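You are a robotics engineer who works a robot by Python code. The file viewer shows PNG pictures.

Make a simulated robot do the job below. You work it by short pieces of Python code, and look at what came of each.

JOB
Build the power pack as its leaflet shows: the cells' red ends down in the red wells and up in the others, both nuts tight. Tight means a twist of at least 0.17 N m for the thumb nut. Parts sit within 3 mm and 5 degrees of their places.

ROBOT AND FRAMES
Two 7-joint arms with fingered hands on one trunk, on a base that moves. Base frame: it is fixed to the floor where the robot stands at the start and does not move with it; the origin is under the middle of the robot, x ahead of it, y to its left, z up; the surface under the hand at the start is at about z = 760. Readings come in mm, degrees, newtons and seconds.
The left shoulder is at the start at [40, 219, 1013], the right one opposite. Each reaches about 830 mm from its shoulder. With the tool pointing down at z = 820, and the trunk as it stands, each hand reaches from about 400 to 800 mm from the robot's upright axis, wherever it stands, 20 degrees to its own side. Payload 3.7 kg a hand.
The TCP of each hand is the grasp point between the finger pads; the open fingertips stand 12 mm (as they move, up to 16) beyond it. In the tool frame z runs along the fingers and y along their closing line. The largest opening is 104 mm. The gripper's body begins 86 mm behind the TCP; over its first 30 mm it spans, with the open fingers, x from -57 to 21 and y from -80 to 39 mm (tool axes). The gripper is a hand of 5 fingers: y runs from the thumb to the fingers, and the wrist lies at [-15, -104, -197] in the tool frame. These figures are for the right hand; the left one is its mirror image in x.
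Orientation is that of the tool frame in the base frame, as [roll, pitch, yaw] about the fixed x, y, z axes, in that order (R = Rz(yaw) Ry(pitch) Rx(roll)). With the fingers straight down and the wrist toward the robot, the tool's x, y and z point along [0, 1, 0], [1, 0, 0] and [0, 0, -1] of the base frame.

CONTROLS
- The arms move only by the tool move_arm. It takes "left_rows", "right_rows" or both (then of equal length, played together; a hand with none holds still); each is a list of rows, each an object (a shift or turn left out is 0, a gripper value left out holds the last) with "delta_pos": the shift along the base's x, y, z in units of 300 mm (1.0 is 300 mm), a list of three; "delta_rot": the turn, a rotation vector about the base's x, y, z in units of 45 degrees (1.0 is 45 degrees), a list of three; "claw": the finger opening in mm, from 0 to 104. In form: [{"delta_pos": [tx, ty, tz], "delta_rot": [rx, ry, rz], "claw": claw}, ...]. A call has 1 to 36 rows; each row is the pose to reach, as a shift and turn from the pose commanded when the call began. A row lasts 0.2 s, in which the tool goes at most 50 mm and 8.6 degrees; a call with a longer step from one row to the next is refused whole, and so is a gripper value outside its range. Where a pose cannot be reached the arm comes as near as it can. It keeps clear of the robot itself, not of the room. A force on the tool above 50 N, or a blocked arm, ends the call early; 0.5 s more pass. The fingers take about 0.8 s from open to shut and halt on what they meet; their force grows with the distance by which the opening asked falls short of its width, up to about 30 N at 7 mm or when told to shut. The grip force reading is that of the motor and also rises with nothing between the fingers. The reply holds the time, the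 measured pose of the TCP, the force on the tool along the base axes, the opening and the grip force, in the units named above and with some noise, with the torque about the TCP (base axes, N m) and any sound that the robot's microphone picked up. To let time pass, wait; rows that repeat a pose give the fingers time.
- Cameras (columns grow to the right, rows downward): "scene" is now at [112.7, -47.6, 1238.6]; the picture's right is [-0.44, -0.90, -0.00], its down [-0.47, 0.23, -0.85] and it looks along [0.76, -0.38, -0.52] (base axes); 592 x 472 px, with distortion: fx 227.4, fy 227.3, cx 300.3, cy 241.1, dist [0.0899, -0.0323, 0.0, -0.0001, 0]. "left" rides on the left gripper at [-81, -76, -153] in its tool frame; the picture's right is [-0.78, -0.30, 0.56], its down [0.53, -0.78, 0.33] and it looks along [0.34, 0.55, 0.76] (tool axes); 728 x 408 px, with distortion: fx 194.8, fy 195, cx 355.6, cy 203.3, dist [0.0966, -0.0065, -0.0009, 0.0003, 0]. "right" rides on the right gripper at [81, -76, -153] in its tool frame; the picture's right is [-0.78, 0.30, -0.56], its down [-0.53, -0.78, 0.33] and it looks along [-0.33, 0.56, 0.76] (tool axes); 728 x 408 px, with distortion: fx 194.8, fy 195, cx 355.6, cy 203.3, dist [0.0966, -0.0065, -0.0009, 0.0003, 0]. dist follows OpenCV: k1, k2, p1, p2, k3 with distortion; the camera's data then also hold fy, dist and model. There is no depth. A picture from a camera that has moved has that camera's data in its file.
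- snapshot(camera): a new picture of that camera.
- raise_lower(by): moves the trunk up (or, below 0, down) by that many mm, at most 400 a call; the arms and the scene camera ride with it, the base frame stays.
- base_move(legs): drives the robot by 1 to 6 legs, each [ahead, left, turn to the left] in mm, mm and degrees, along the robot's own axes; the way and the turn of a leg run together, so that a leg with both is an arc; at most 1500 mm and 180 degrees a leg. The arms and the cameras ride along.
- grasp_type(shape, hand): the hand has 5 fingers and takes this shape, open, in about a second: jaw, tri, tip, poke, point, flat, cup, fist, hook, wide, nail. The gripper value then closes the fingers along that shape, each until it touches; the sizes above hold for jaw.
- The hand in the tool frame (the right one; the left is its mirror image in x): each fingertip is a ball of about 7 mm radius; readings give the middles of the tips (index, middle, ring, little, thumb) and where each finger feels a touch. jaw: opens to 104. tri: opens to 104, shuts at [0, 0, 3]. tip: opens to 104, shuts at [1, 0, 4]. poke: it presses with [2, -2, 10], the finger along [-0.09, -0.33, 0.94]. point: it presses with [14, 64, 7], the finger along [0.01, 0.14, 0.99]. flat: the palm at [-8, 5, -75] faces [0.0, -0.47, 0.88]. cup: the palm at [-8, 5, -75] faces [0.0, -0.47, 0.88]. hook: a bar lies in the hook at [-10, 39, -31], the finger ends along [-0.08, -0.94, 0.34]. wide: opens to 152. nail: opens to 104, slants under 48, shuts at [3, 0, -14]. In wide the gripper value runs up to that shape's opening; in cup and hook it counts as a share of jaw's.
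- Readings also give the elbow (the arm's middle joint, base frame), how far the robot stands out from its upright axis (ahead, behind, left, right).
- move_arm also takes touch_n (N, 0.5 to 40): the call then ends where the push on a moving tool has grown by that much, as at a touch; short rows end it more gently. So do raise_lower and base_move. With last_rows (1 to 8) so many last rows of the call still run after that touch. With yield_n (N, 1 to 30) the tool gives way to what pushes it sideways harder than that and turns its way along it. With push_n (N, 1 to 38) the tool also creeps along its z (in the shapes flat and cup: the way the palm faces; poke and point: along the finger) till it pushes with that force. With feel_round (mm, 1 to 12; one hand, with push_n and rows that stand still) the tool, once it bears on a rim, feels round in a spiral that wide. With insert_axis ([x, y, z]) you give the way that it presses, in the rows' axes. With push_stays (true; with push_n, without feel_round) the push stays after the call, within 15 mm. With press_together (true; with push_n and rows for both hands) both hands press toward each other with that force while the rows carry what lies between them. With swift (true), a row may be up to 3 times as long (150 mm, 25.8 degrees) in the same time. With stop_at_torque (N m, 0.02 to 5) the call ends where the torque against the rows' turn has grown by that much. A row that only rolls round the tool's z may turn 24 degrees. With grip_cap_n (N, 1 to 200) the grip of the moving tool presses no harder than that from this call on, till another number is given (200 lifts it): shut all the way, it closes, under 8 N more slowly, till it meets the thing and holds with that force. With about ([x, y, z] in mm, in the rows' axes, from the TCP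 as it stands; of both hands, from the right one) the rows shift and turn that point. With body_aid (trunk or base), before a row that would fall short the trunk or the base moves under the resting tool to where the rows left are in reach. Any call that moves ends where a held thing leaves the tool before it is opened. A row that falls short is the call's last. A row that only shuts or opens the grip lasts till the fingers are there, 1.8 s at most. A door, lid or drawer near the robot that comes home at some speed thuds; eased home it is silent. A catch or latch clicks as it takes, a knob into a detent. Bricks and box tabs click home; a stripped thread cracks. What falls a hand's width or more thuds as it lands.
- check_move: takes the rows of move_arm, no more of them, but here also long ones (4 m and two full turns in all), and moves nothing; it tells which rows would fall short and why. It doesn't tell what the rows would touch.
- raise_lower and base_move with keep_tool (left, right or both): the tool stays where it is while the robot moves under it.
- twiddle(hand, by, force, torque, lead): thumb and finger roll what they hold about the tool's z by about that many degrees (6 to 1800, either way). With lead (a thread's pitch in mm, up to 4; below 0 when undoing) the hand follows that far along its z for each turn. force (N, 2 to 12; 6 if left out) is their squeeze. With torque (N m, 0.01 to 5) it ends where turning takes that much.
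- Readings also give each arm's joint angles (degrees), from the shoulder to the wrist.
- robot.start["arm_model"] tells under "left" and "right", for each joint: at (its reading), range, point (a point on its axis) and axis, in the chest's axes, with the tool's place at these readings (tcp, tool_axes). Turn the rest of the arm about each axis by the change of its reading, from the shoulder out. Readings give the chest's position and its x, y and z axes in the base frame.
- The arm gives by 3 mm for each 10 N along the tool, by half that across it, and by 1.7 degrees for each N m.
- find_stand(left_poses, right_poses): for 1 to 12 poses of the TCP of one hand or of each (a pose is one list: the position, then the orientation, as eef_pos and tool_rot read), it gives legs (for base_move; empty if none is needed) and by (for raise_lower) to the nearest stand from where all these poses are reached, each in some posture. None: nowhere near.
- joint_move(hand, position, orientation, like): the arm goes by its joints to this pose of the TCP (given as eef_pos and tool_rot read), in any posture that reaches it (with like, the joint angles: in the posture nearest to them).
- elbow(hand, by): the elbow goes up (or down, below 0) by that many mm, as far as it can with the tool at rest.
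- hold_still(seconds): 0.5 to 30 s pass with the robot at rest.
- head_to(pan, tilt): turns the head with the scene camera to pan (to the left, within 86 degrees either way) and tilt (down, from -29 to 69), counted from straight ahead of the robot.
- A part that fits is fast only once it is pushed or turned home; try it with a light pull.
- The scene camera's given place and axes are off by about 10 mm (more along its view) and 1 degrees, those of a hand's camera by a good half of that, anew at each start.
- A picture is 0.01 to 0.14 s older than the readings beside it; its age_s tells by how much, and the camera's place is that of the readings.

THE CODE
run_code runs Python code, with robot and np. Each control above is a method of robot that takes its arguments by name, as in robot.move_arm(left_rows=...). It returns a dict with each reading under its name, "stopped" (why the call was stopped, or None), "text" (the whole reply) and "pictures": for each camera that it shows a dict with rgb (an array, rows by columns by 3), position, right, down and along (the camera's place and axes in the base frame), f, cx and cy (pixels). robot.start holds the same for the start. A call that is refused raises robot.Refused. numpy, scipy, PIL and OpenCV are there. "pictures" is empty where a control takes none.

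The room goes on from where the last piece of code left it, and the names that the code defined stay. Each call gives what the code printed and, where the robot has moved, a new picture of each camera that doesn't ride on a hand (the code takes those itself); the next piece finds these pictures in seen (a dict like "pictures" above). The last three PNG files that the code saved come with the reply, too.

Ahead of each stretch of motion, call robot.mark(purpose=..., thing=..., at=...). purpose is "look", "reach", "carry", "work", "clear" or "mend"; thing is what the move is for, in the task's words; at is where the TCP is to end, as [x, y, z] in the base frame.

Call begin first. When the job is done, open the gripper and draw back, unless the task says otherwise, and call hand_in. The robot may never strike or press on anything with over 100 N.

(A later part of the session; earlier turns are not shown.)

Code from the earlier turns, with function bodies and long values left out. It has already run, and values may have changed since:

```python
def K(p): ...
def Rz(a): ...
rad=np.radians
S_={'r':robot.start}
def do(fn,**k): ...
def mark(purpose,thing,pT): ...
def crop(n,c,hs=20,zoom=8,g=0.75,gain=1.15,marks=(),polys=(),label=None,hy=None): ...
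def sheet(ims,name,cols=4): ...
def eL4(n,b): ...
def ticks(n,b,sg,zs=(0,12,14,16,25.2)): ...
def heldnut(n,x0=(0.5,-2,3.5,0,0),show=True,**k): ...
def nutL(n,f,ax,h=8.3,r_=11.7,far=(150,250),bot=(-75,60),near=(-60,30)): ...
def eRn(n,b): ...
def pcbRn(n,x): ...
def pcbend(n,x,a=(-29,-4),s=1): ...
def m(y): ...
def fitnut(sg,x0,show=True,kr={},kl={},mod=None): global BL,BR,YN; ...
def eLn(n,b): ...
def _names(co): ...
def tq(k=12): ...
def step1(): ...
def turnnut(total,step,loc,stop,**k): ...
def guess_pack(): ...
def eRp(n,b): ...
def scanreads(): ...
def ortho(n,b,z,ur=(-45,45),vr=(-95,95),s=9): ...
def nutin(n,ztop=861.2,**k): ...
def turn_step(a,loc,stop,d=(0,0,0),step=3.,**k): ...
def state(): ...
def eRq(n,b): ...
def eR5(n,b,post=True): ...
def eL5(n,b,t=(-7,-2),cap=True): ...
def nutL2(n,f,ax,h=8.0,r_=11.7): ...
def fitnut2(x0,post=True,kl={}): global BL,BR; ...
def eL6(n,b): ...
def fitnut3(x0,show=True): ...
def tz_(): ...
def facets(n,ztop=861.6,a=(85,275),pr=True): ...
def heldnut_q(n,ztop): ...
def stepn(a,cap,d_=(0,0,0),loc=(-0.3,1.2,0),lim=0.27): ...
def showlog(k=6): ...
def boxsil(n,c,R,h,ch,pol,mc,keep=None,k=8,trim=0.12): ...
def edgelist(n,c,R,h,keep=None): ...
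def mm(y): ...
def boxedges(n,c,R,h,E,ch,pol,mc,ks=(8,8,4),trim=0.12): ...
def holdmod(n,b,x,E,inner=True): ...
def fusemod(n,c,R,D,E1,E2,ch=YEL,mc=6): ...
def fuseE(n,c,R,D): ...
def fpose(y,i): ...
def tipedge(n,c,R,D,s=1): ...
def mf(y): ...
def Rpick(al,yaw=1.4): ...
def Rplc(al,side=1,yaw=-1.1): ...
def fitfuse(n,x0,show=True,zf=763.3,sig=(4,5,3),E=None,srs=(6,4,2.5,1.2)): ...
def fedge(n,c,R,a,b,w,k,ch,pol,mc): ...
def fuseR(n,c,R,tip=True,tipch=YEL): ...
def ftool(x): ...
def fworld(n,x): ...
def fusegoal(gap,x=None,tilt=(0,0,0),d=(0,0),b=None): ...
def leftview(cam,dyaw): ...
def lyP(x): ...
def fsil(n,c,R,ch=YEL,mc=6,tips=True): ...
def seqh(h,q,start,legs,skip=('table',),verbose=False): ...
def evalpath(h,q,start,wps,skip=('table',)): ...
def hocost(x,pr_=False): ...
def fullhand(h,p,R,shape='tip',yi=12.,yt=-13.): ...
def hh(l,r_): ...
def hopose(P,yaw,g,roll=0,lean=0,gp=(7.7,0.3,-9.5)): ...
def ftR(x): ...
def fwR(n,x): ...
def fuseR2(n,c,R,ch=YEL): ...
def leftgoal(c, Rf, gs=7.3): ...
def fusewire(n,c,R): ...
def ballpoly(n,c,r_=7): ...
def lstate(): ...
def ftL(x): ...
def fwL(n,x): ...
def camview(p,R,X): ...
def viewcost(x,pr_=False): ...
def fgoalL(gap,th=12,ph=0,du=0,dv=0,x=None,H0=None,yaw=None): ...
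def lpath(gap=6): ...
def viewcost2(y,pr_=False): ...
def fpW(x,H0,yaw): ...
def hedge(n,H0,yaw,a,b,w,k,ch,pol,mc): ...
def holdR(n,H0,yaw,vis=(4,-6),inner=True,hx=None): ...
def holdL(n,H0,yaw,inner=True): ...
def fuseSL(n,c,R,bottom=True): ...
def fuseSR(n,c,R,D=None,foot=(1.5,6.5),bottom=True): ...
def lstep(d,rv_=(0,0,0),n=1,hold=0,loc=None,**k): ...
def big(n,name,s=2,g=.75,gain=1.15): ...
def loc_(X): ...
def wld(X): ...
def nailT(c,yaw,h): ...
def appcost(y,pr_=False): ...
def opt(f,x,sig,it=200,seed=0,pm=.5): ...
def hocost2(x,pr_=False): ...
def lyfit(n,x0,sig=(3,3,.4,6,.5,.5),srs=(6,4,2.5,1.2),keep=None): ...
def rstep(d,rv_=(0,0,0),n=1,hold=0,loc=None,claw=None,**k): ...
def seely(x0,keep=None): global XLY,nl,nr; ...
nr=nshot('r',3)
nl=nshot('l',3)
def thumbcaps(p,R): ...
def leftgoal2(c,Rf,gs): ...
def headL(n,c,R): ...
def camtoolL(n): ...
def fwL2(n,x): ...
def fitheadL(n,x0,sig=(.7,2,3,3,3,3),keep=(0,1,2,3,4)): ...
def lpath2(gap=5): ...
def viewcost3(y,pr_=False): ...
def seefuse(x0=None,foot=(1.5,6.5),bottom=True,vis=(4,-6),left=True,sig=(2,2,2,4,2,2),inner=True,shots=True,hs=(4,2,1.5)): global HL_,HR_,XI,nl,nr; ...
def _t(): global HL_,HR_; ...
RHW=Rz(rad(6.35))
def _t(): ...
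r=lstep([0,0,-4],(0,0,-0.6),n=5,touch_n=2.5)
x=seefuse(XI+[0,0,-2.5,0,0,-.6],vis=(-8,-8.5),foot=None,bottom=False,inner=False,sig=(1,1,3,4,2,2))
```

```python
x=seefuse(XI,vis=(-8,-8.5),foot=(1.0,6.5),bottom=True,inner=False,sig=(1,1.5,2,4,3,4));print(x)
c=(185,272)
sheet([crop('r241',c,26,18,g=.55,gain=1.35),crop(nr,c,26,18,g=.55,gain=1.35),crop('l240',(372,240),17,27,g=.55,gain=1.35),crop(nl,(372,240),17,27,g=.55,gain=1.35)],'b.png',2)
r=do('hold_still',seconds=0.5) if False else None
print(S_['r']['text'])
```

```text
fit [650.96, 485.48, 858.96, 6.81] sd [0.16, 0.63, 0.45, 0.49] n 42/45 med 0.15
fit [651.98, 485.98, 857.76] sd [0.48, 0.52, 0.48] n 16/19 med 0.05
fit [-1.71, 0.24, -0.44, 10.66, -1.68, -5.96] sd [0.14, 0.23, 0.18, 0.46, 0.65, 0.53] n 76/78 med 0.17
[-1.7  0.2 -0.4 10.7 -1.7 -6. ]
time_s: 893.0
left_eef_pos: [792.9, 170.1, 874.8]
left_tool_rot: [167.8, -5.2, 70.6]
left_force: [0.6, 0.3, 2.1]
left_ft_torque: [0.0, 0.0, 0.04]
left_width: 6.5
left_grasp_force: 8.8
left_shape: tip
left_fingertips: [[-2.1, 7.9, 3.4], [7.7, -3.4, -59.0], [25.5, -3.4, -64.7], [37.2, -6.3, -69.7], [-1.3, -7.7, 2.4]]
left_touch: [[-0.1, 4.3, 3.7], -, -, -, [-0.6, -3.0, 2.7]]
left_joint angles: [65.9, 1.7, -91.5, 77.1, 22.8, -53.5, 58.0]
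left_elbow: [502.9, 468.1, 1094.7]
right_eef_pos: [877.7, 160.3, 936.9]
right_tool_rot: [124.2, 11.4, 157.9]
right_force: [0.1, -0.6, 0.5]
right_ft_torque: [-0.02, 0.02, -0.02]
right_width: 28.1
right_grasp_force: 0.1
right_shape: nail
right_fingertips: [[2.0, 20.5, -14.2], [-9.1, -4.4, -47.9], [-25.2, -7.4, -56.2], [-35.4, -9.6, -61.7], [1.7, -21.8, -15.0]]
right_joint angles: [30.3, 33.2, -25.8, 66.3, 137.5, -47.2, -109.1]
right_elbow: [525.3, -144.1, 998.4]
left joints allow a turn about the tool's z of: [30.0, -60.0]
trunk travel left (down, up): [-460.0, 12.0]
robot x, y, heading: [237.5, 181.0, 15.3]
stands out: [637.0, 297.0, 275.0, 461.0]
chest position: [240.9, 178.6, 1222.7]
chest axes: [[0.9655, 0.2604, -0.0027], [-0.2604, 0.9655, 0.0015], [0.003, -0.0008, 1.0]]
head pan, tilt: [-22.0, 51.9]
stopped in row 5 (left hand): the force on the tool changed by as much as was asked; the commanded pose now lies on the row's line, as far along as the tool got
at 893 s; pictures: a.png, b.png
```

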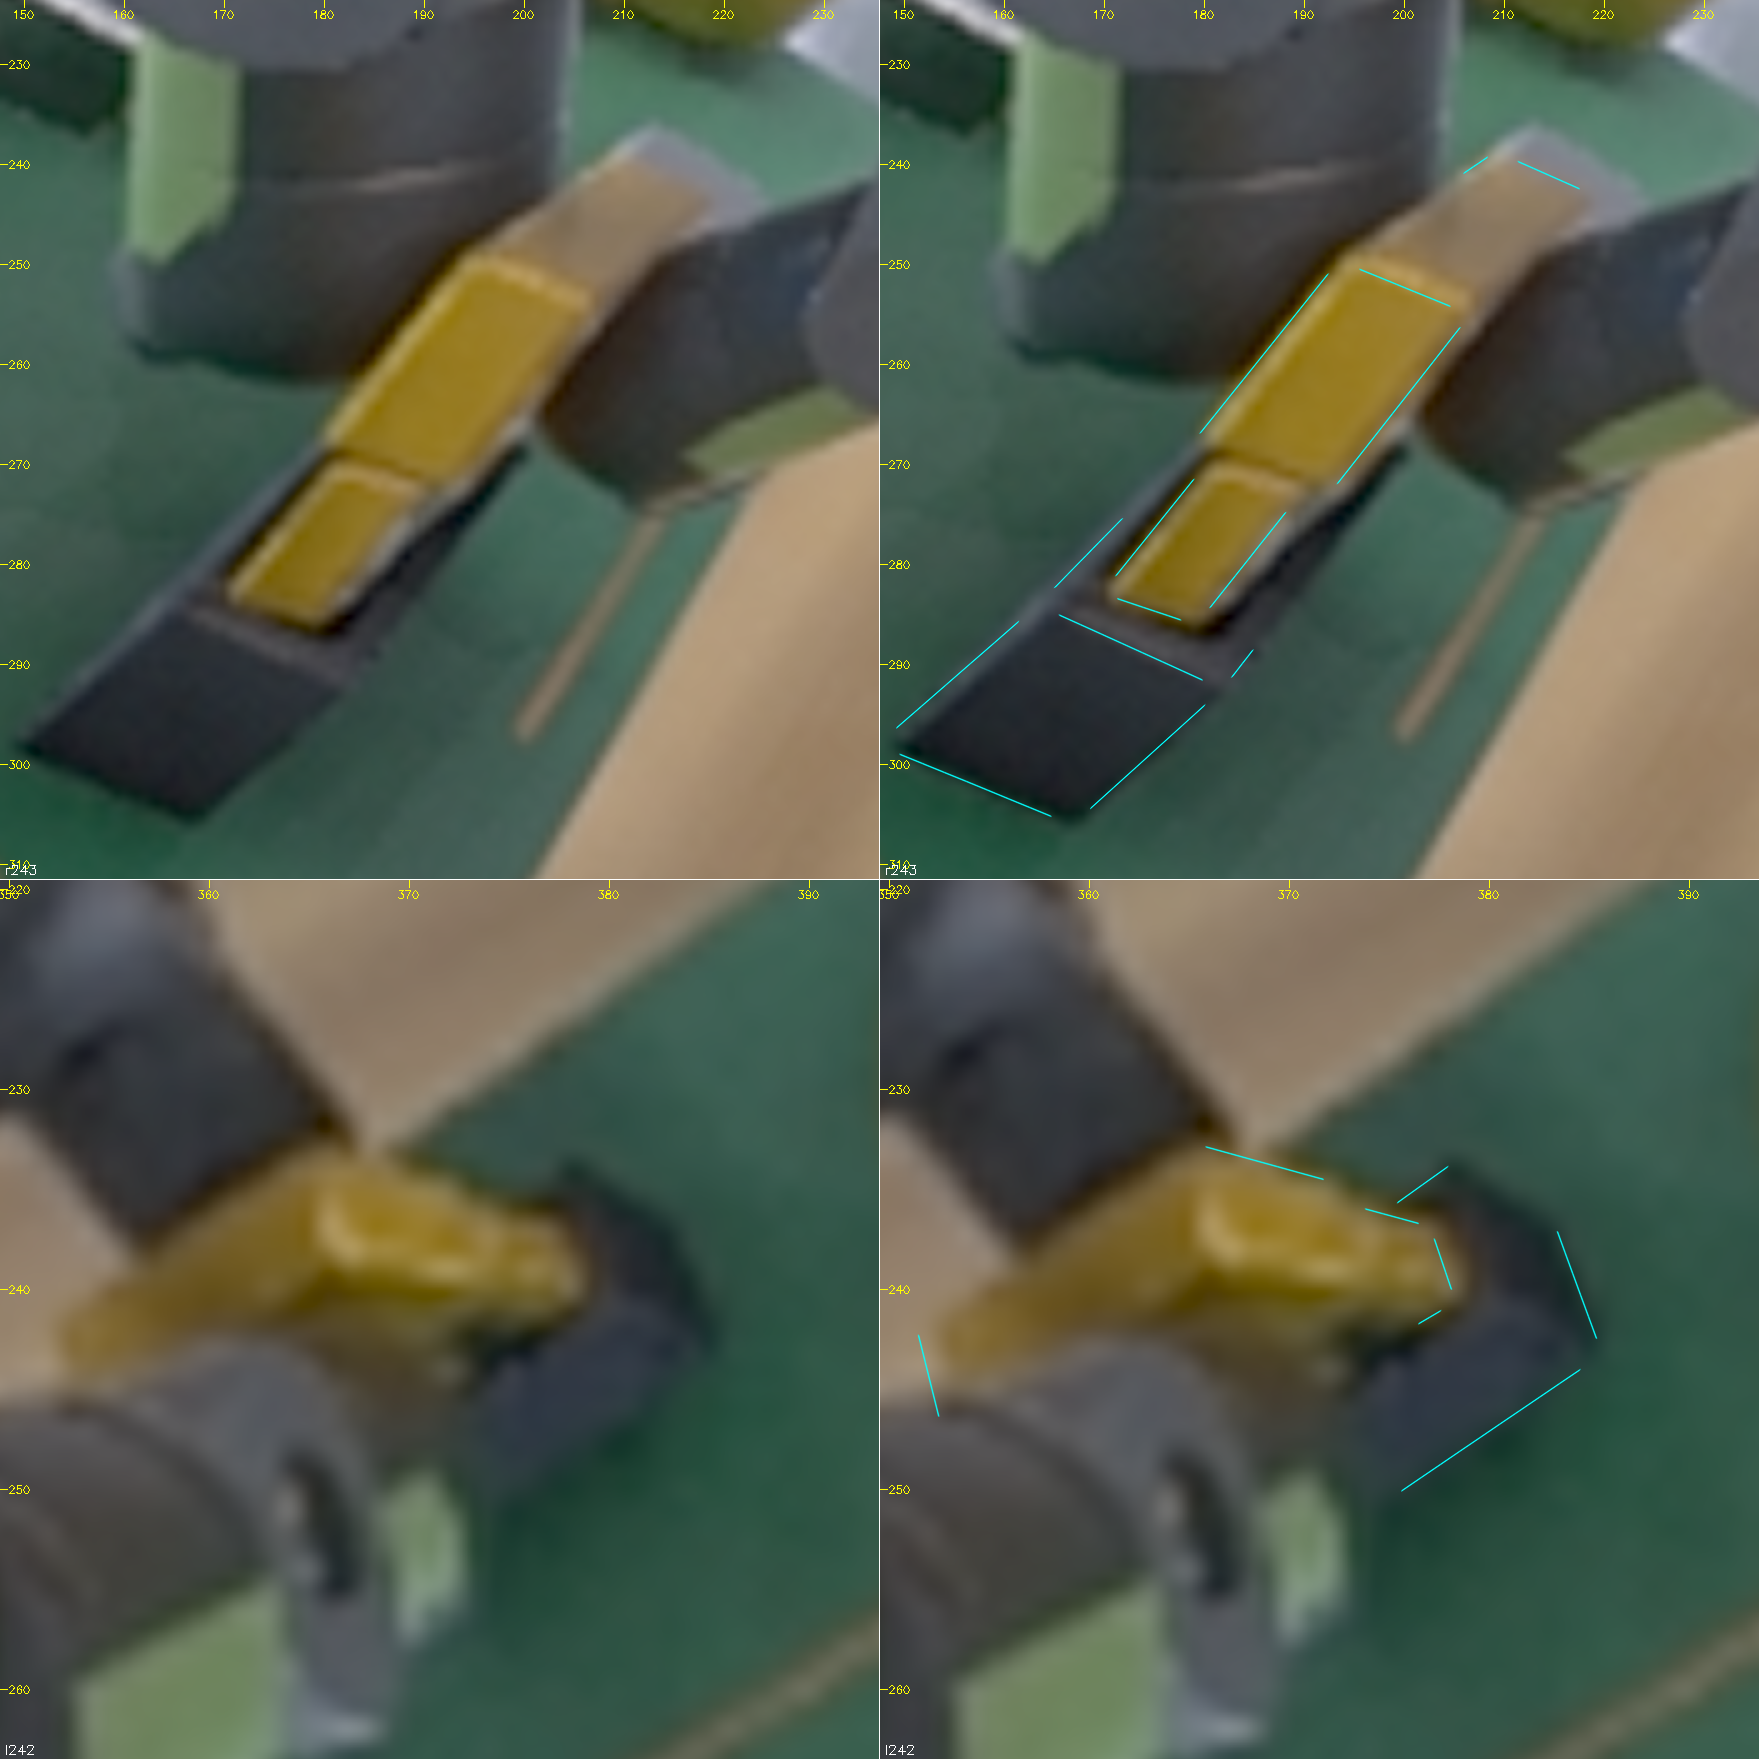

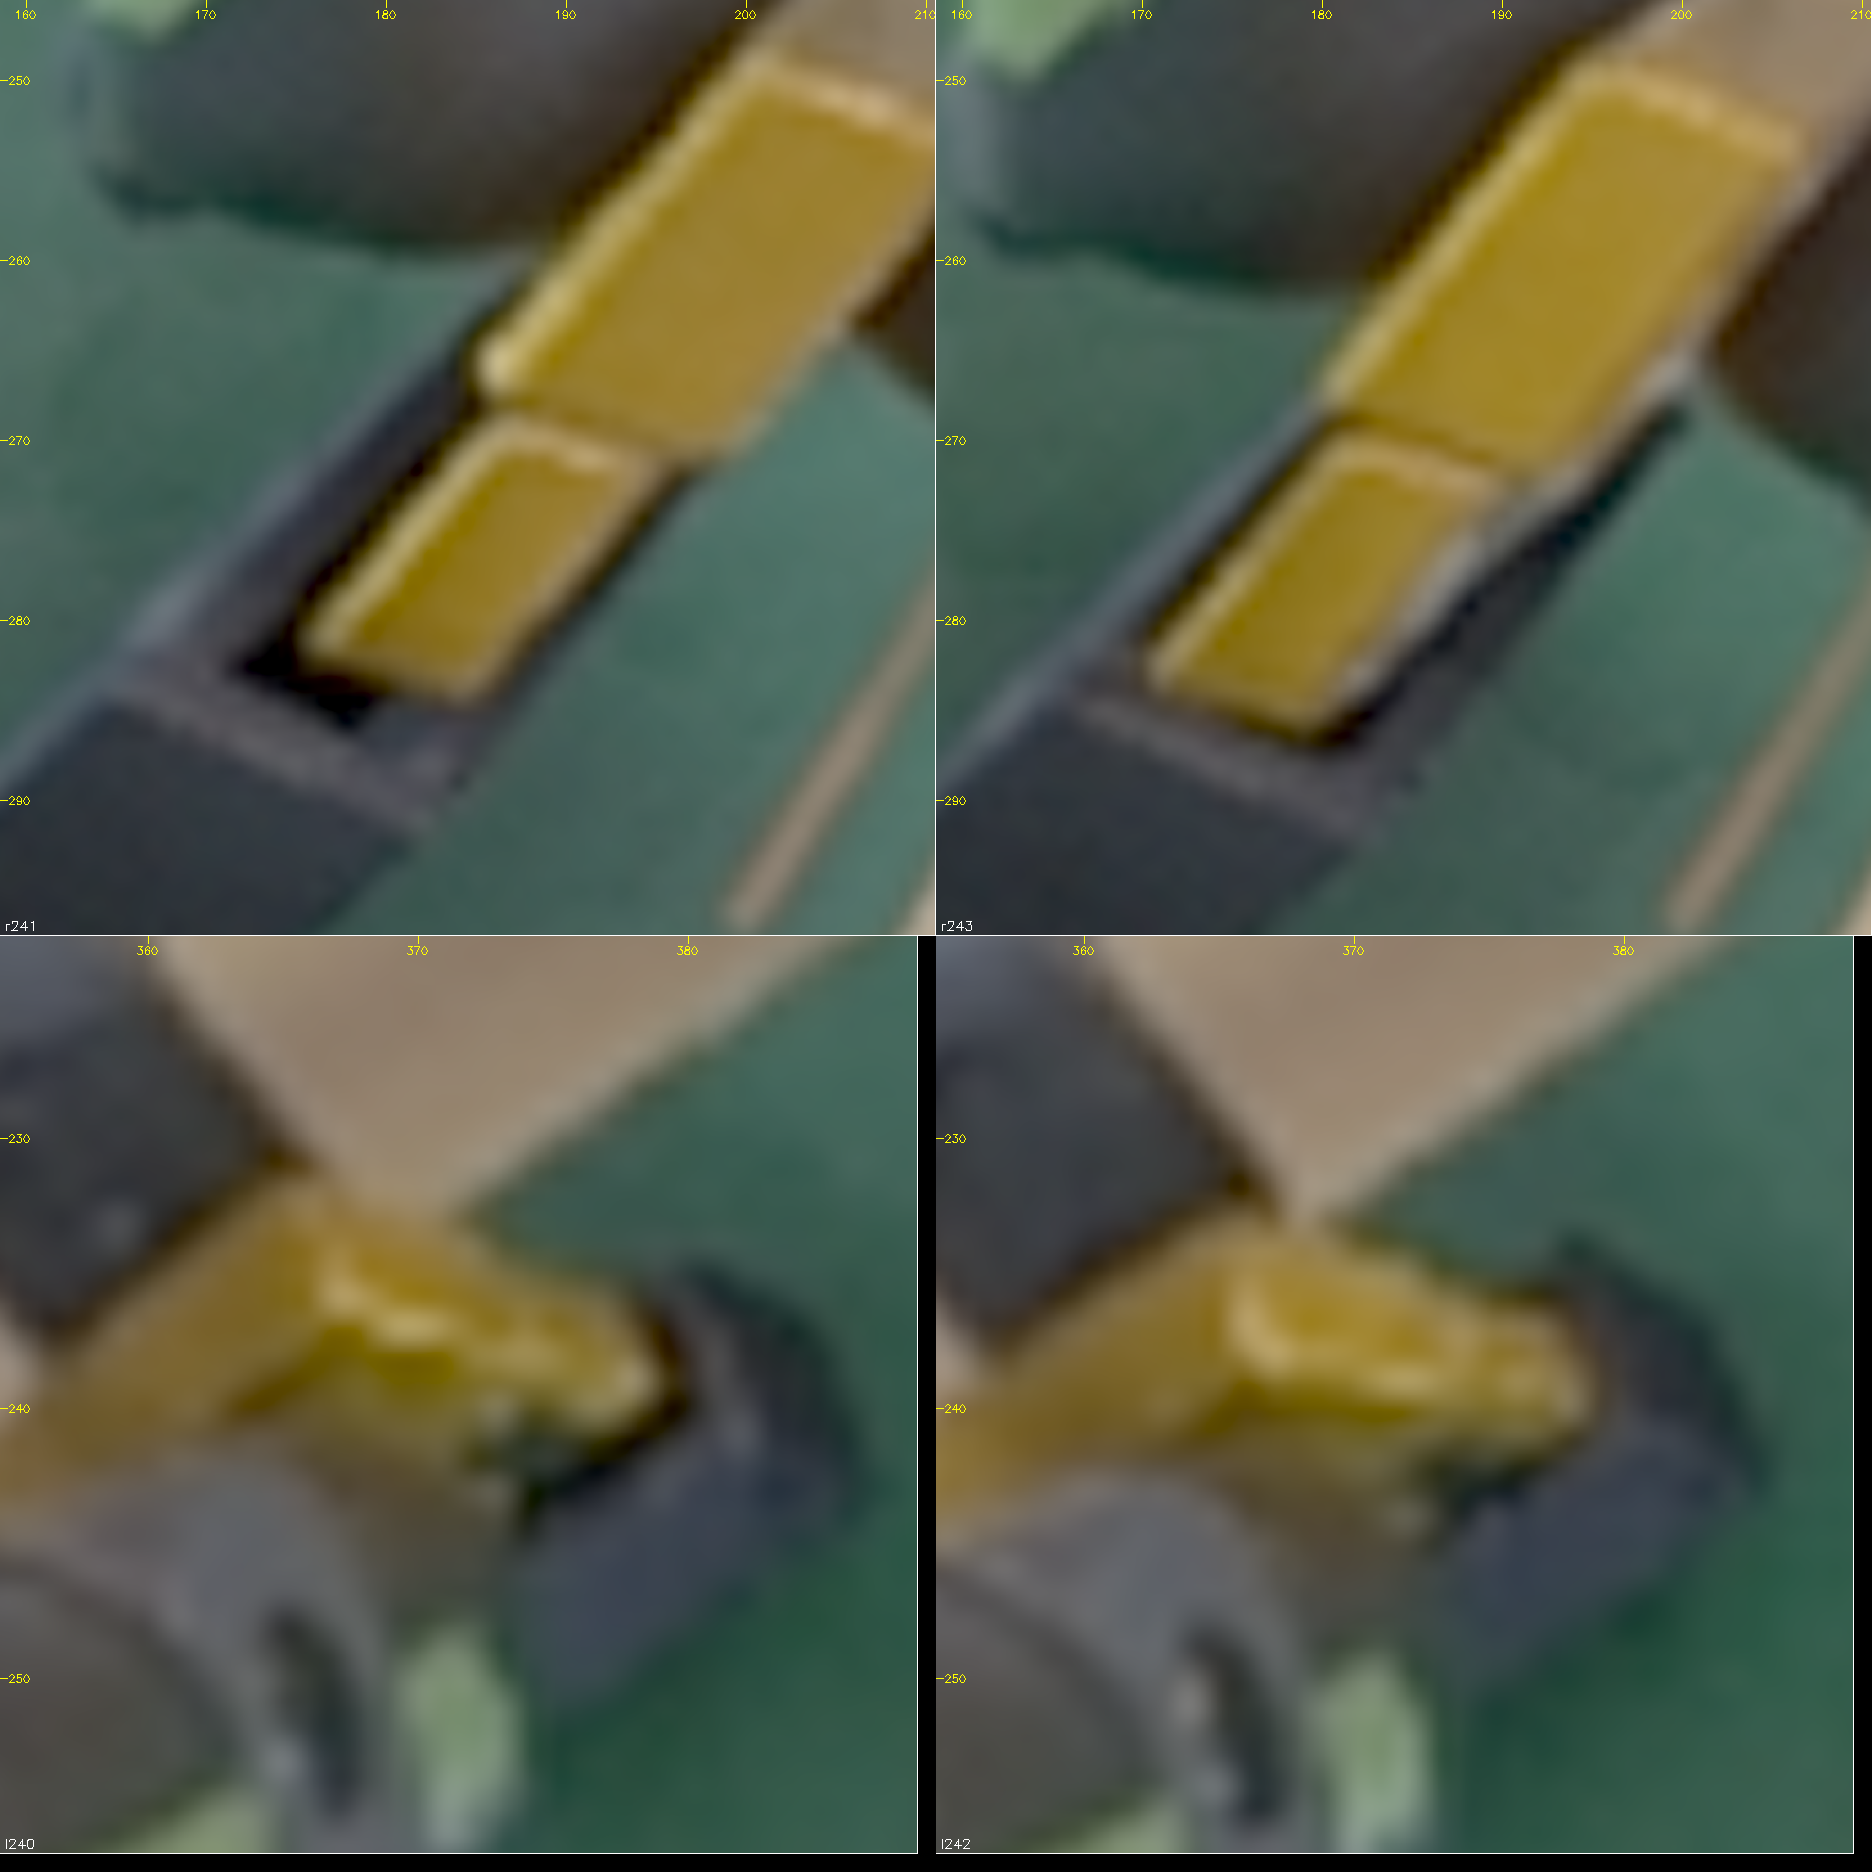

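```python
mark('mend','fuse into its holder',(648,488,877))
r=lstep([0,0,2.2],n=2)
x=seefuse(XI+[0,0,1,-1,0,2],vis=(-4,-8.5),foot=(1.0,6.5),bottom=True,inner=False,sig=(1,1.5,2,4,3,4),hs=(3,2,1.5));print(x)
```

```text
L t 893.6 p [649.1 487.9 875.5] w 6.2 g 8.3 F(world) [-0.1  0.3  1.2] T [0.009, 0.004, 0.01] I [-2.1  7.9  3.4] T [-1.3 -7.7  2.4] [[-0.9, 4.0, 2.5], None, None, None, [-0.8, -3.1, 2.5]] 
fit [650.84, 485.35, 859.01, 6.98] sd [0.15, 0.64, 0.46, 0.47] n 38/45 med 0.12
fit [652.17, 487.48, 857.87] sd [0.48, 0.54, 0.48] n 17/19 med 0.08
fit [-1.54, 0.44, -0.68, 11.29, -1.79, -6.49] sd [0.13, 0.22, 0.2, 0.44, 0.78, 0.54] n 71/78 med 0.09
[-1.5  0.4 -0.7 11.3 -1.8 -6.5]
at 894 s; pictures: scene, a.png
```

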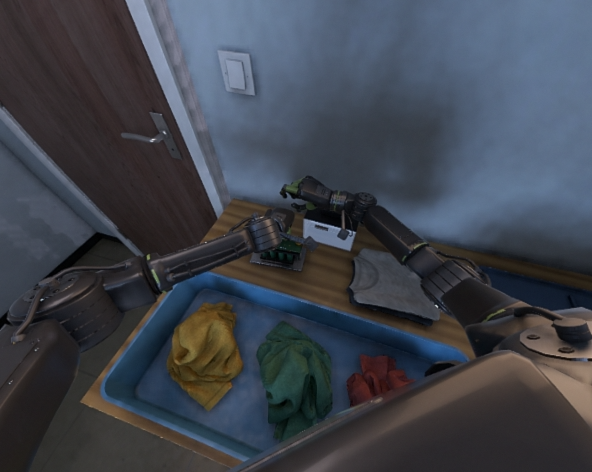

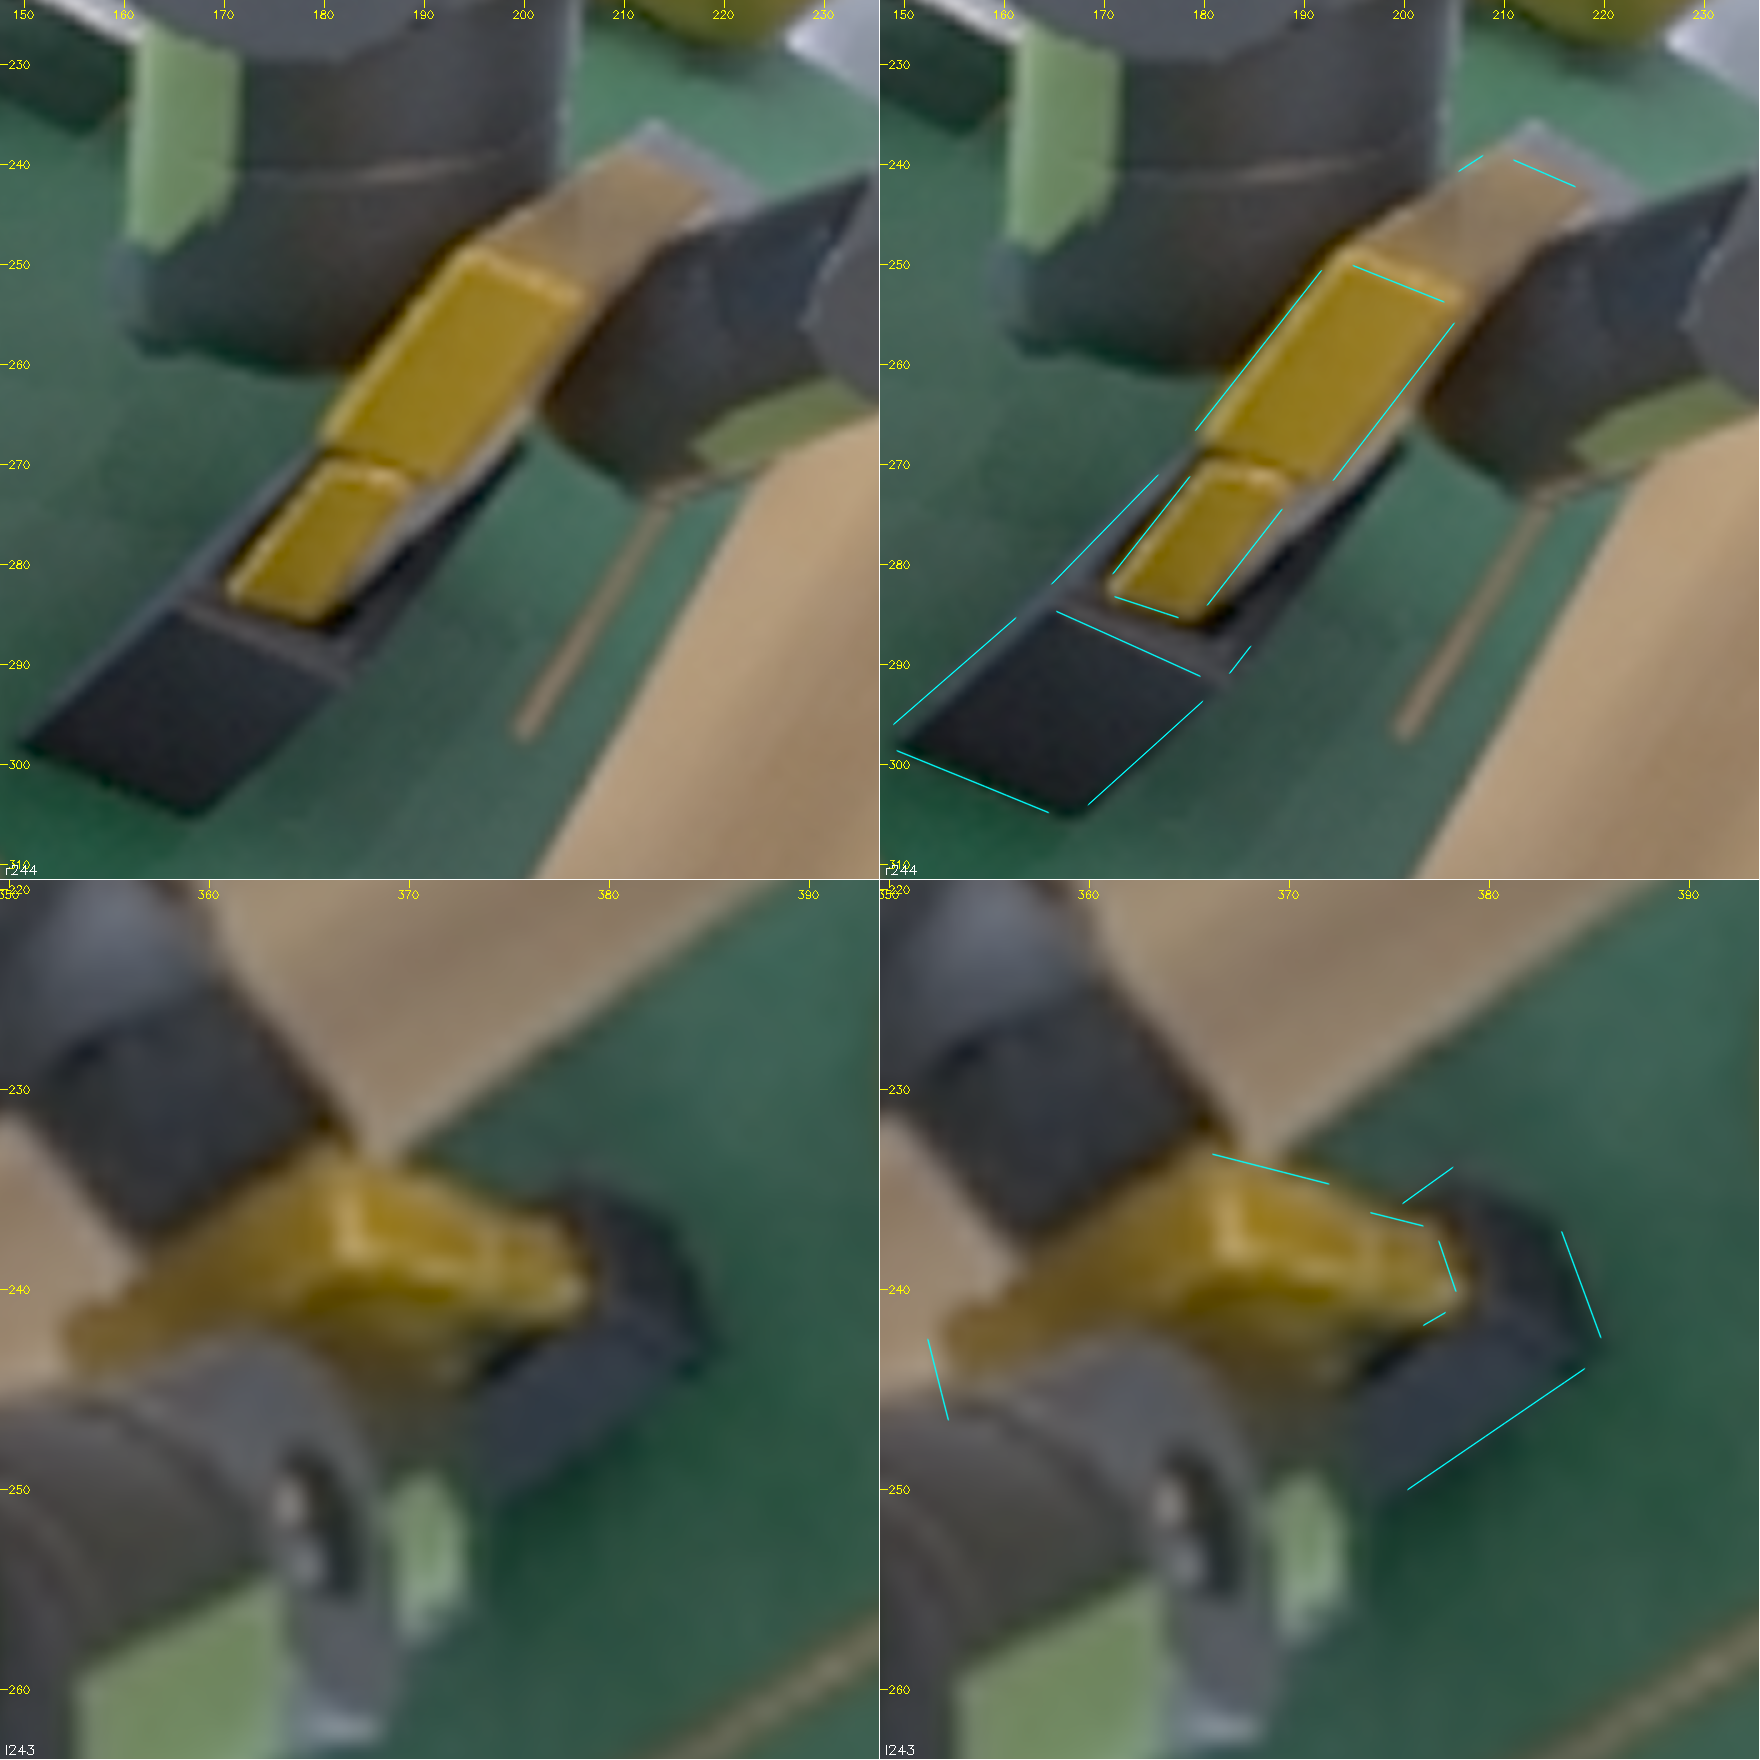

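```python
r=lstep([0,0,1.8],n=2)
x=seefuse(XI+[0,0,1,-1,0,2],vis=(-4,-8.5),foot=(1.0,6.5),bottom=True,inner=False,sig=(1,1.5,2,4,3,4),hs=(3,2,1.5));print(x)
```

```text
L t 894.4 p [648.7 488.5 878.6] w 6.0 g 8.2 F(world) [ 0.1 -0.2  0.8] T [-0.004, 0.031, 0.01] I [-2.4  9.   3.1] T [-1.3 -7.7  2.4] [[-0.6, 4.3, 3.3], None, None, None, [-0.9, -2.0, 3.0]] 
fit [650.89, 485.25, 859.16, 7.16] sd [0.14, 0.64, 0.45, 0.47] n 42/45 med 0.11
fit [651.06, 485.74, 857.69] sd [0.45, 0.5, 0.48] n 17/19 med 0.08
fit [-1.01, 0.72, 2.2, 11.56, -0.36, -6.49] sd [0.14, 0.24, 0.17, 0.45, 0.59, 0.55] n 75/78 med 0.18
[-1.   0.7  2.2 11.6 -0.4 -6.5]
at 894 s; pictures: scene, a.png
```

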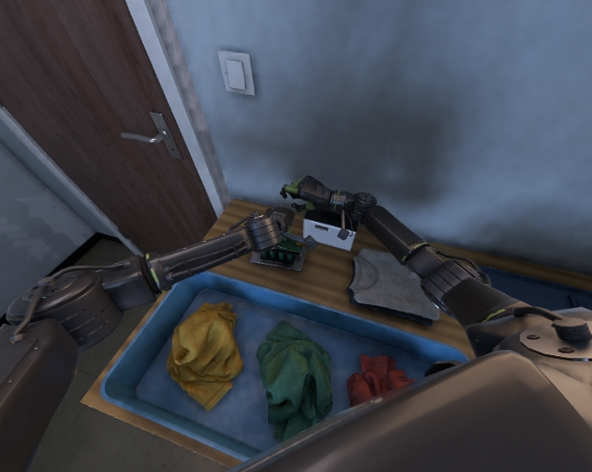

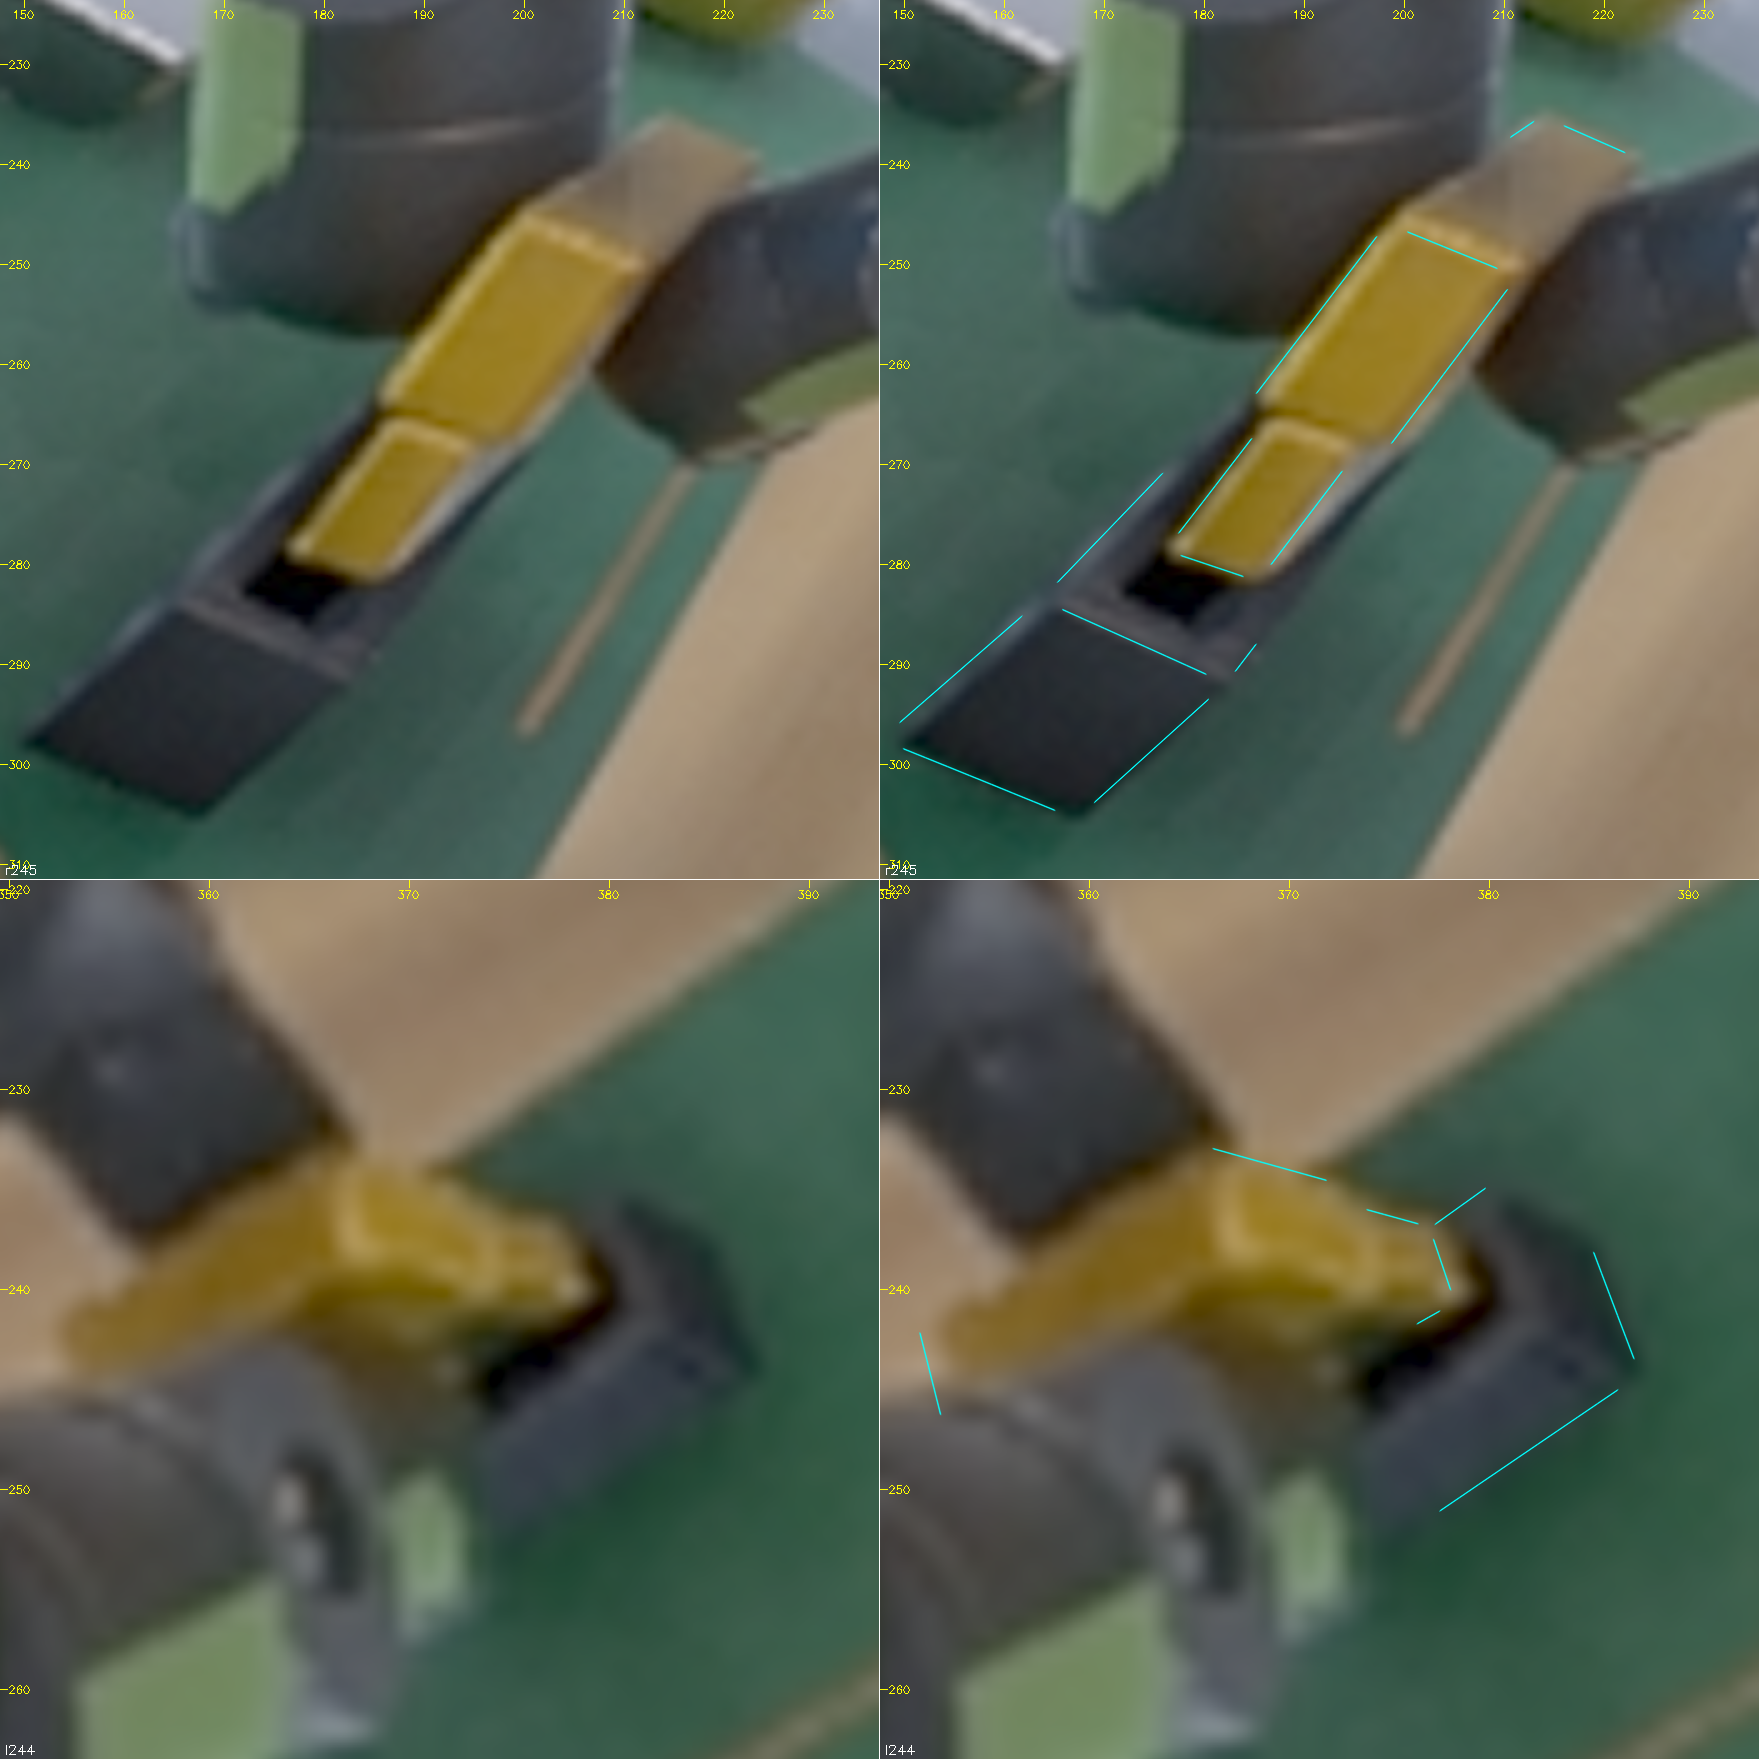

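```python
HR_=np.array([650.95,486.0,858.6,6.6])
r=lstep(RHW@[-1.0,-.4,0]+[0,0,-.3],RHW@[0,4,0]+[0,0,6.],n=3)
x=seefuse([-2,.2,2,7.5,-.5,0],vis=(2,-7),foot=(1.0,6.5),bottom=True,inner=True,sig=(1.5,1.5,2,4,3,4),hs=(4,2,1.5));print(x)
```

```text
L t 895.6 p [648.  488.4 879.6] w 6.1 g 8.5 F(world) [-0.3  0.3 -0.8] T [-0.036, -0.017, 0.03] I [-1.   9.4  2.3] T [-1.3 -7.7  2.4] [[-1.6, 4.7, 3.5], None, None, None, [-1.1, -2.0, 3.1]] 
fit [651.06, 485.69, 858.91, 6.83] sd [0.11, 0.64, 0.45, 0.45] n 56/64 med 0.16
fit [650.65, 486.88, 857.73] sd [0.41, 0.52, 0.49] n 18/19 med 0.05
fit [-2.35, -0.1, 3.01, 6.96, -0.55, 1.38] sd [0.16, 0.27, 0.2, 0.5, 0.62, 0.62] n 77/78 med 0.2
[-2.3 -0.1  3.   7.  -0.5  1.4]
at 896 s; pictures: scene, a.png
```

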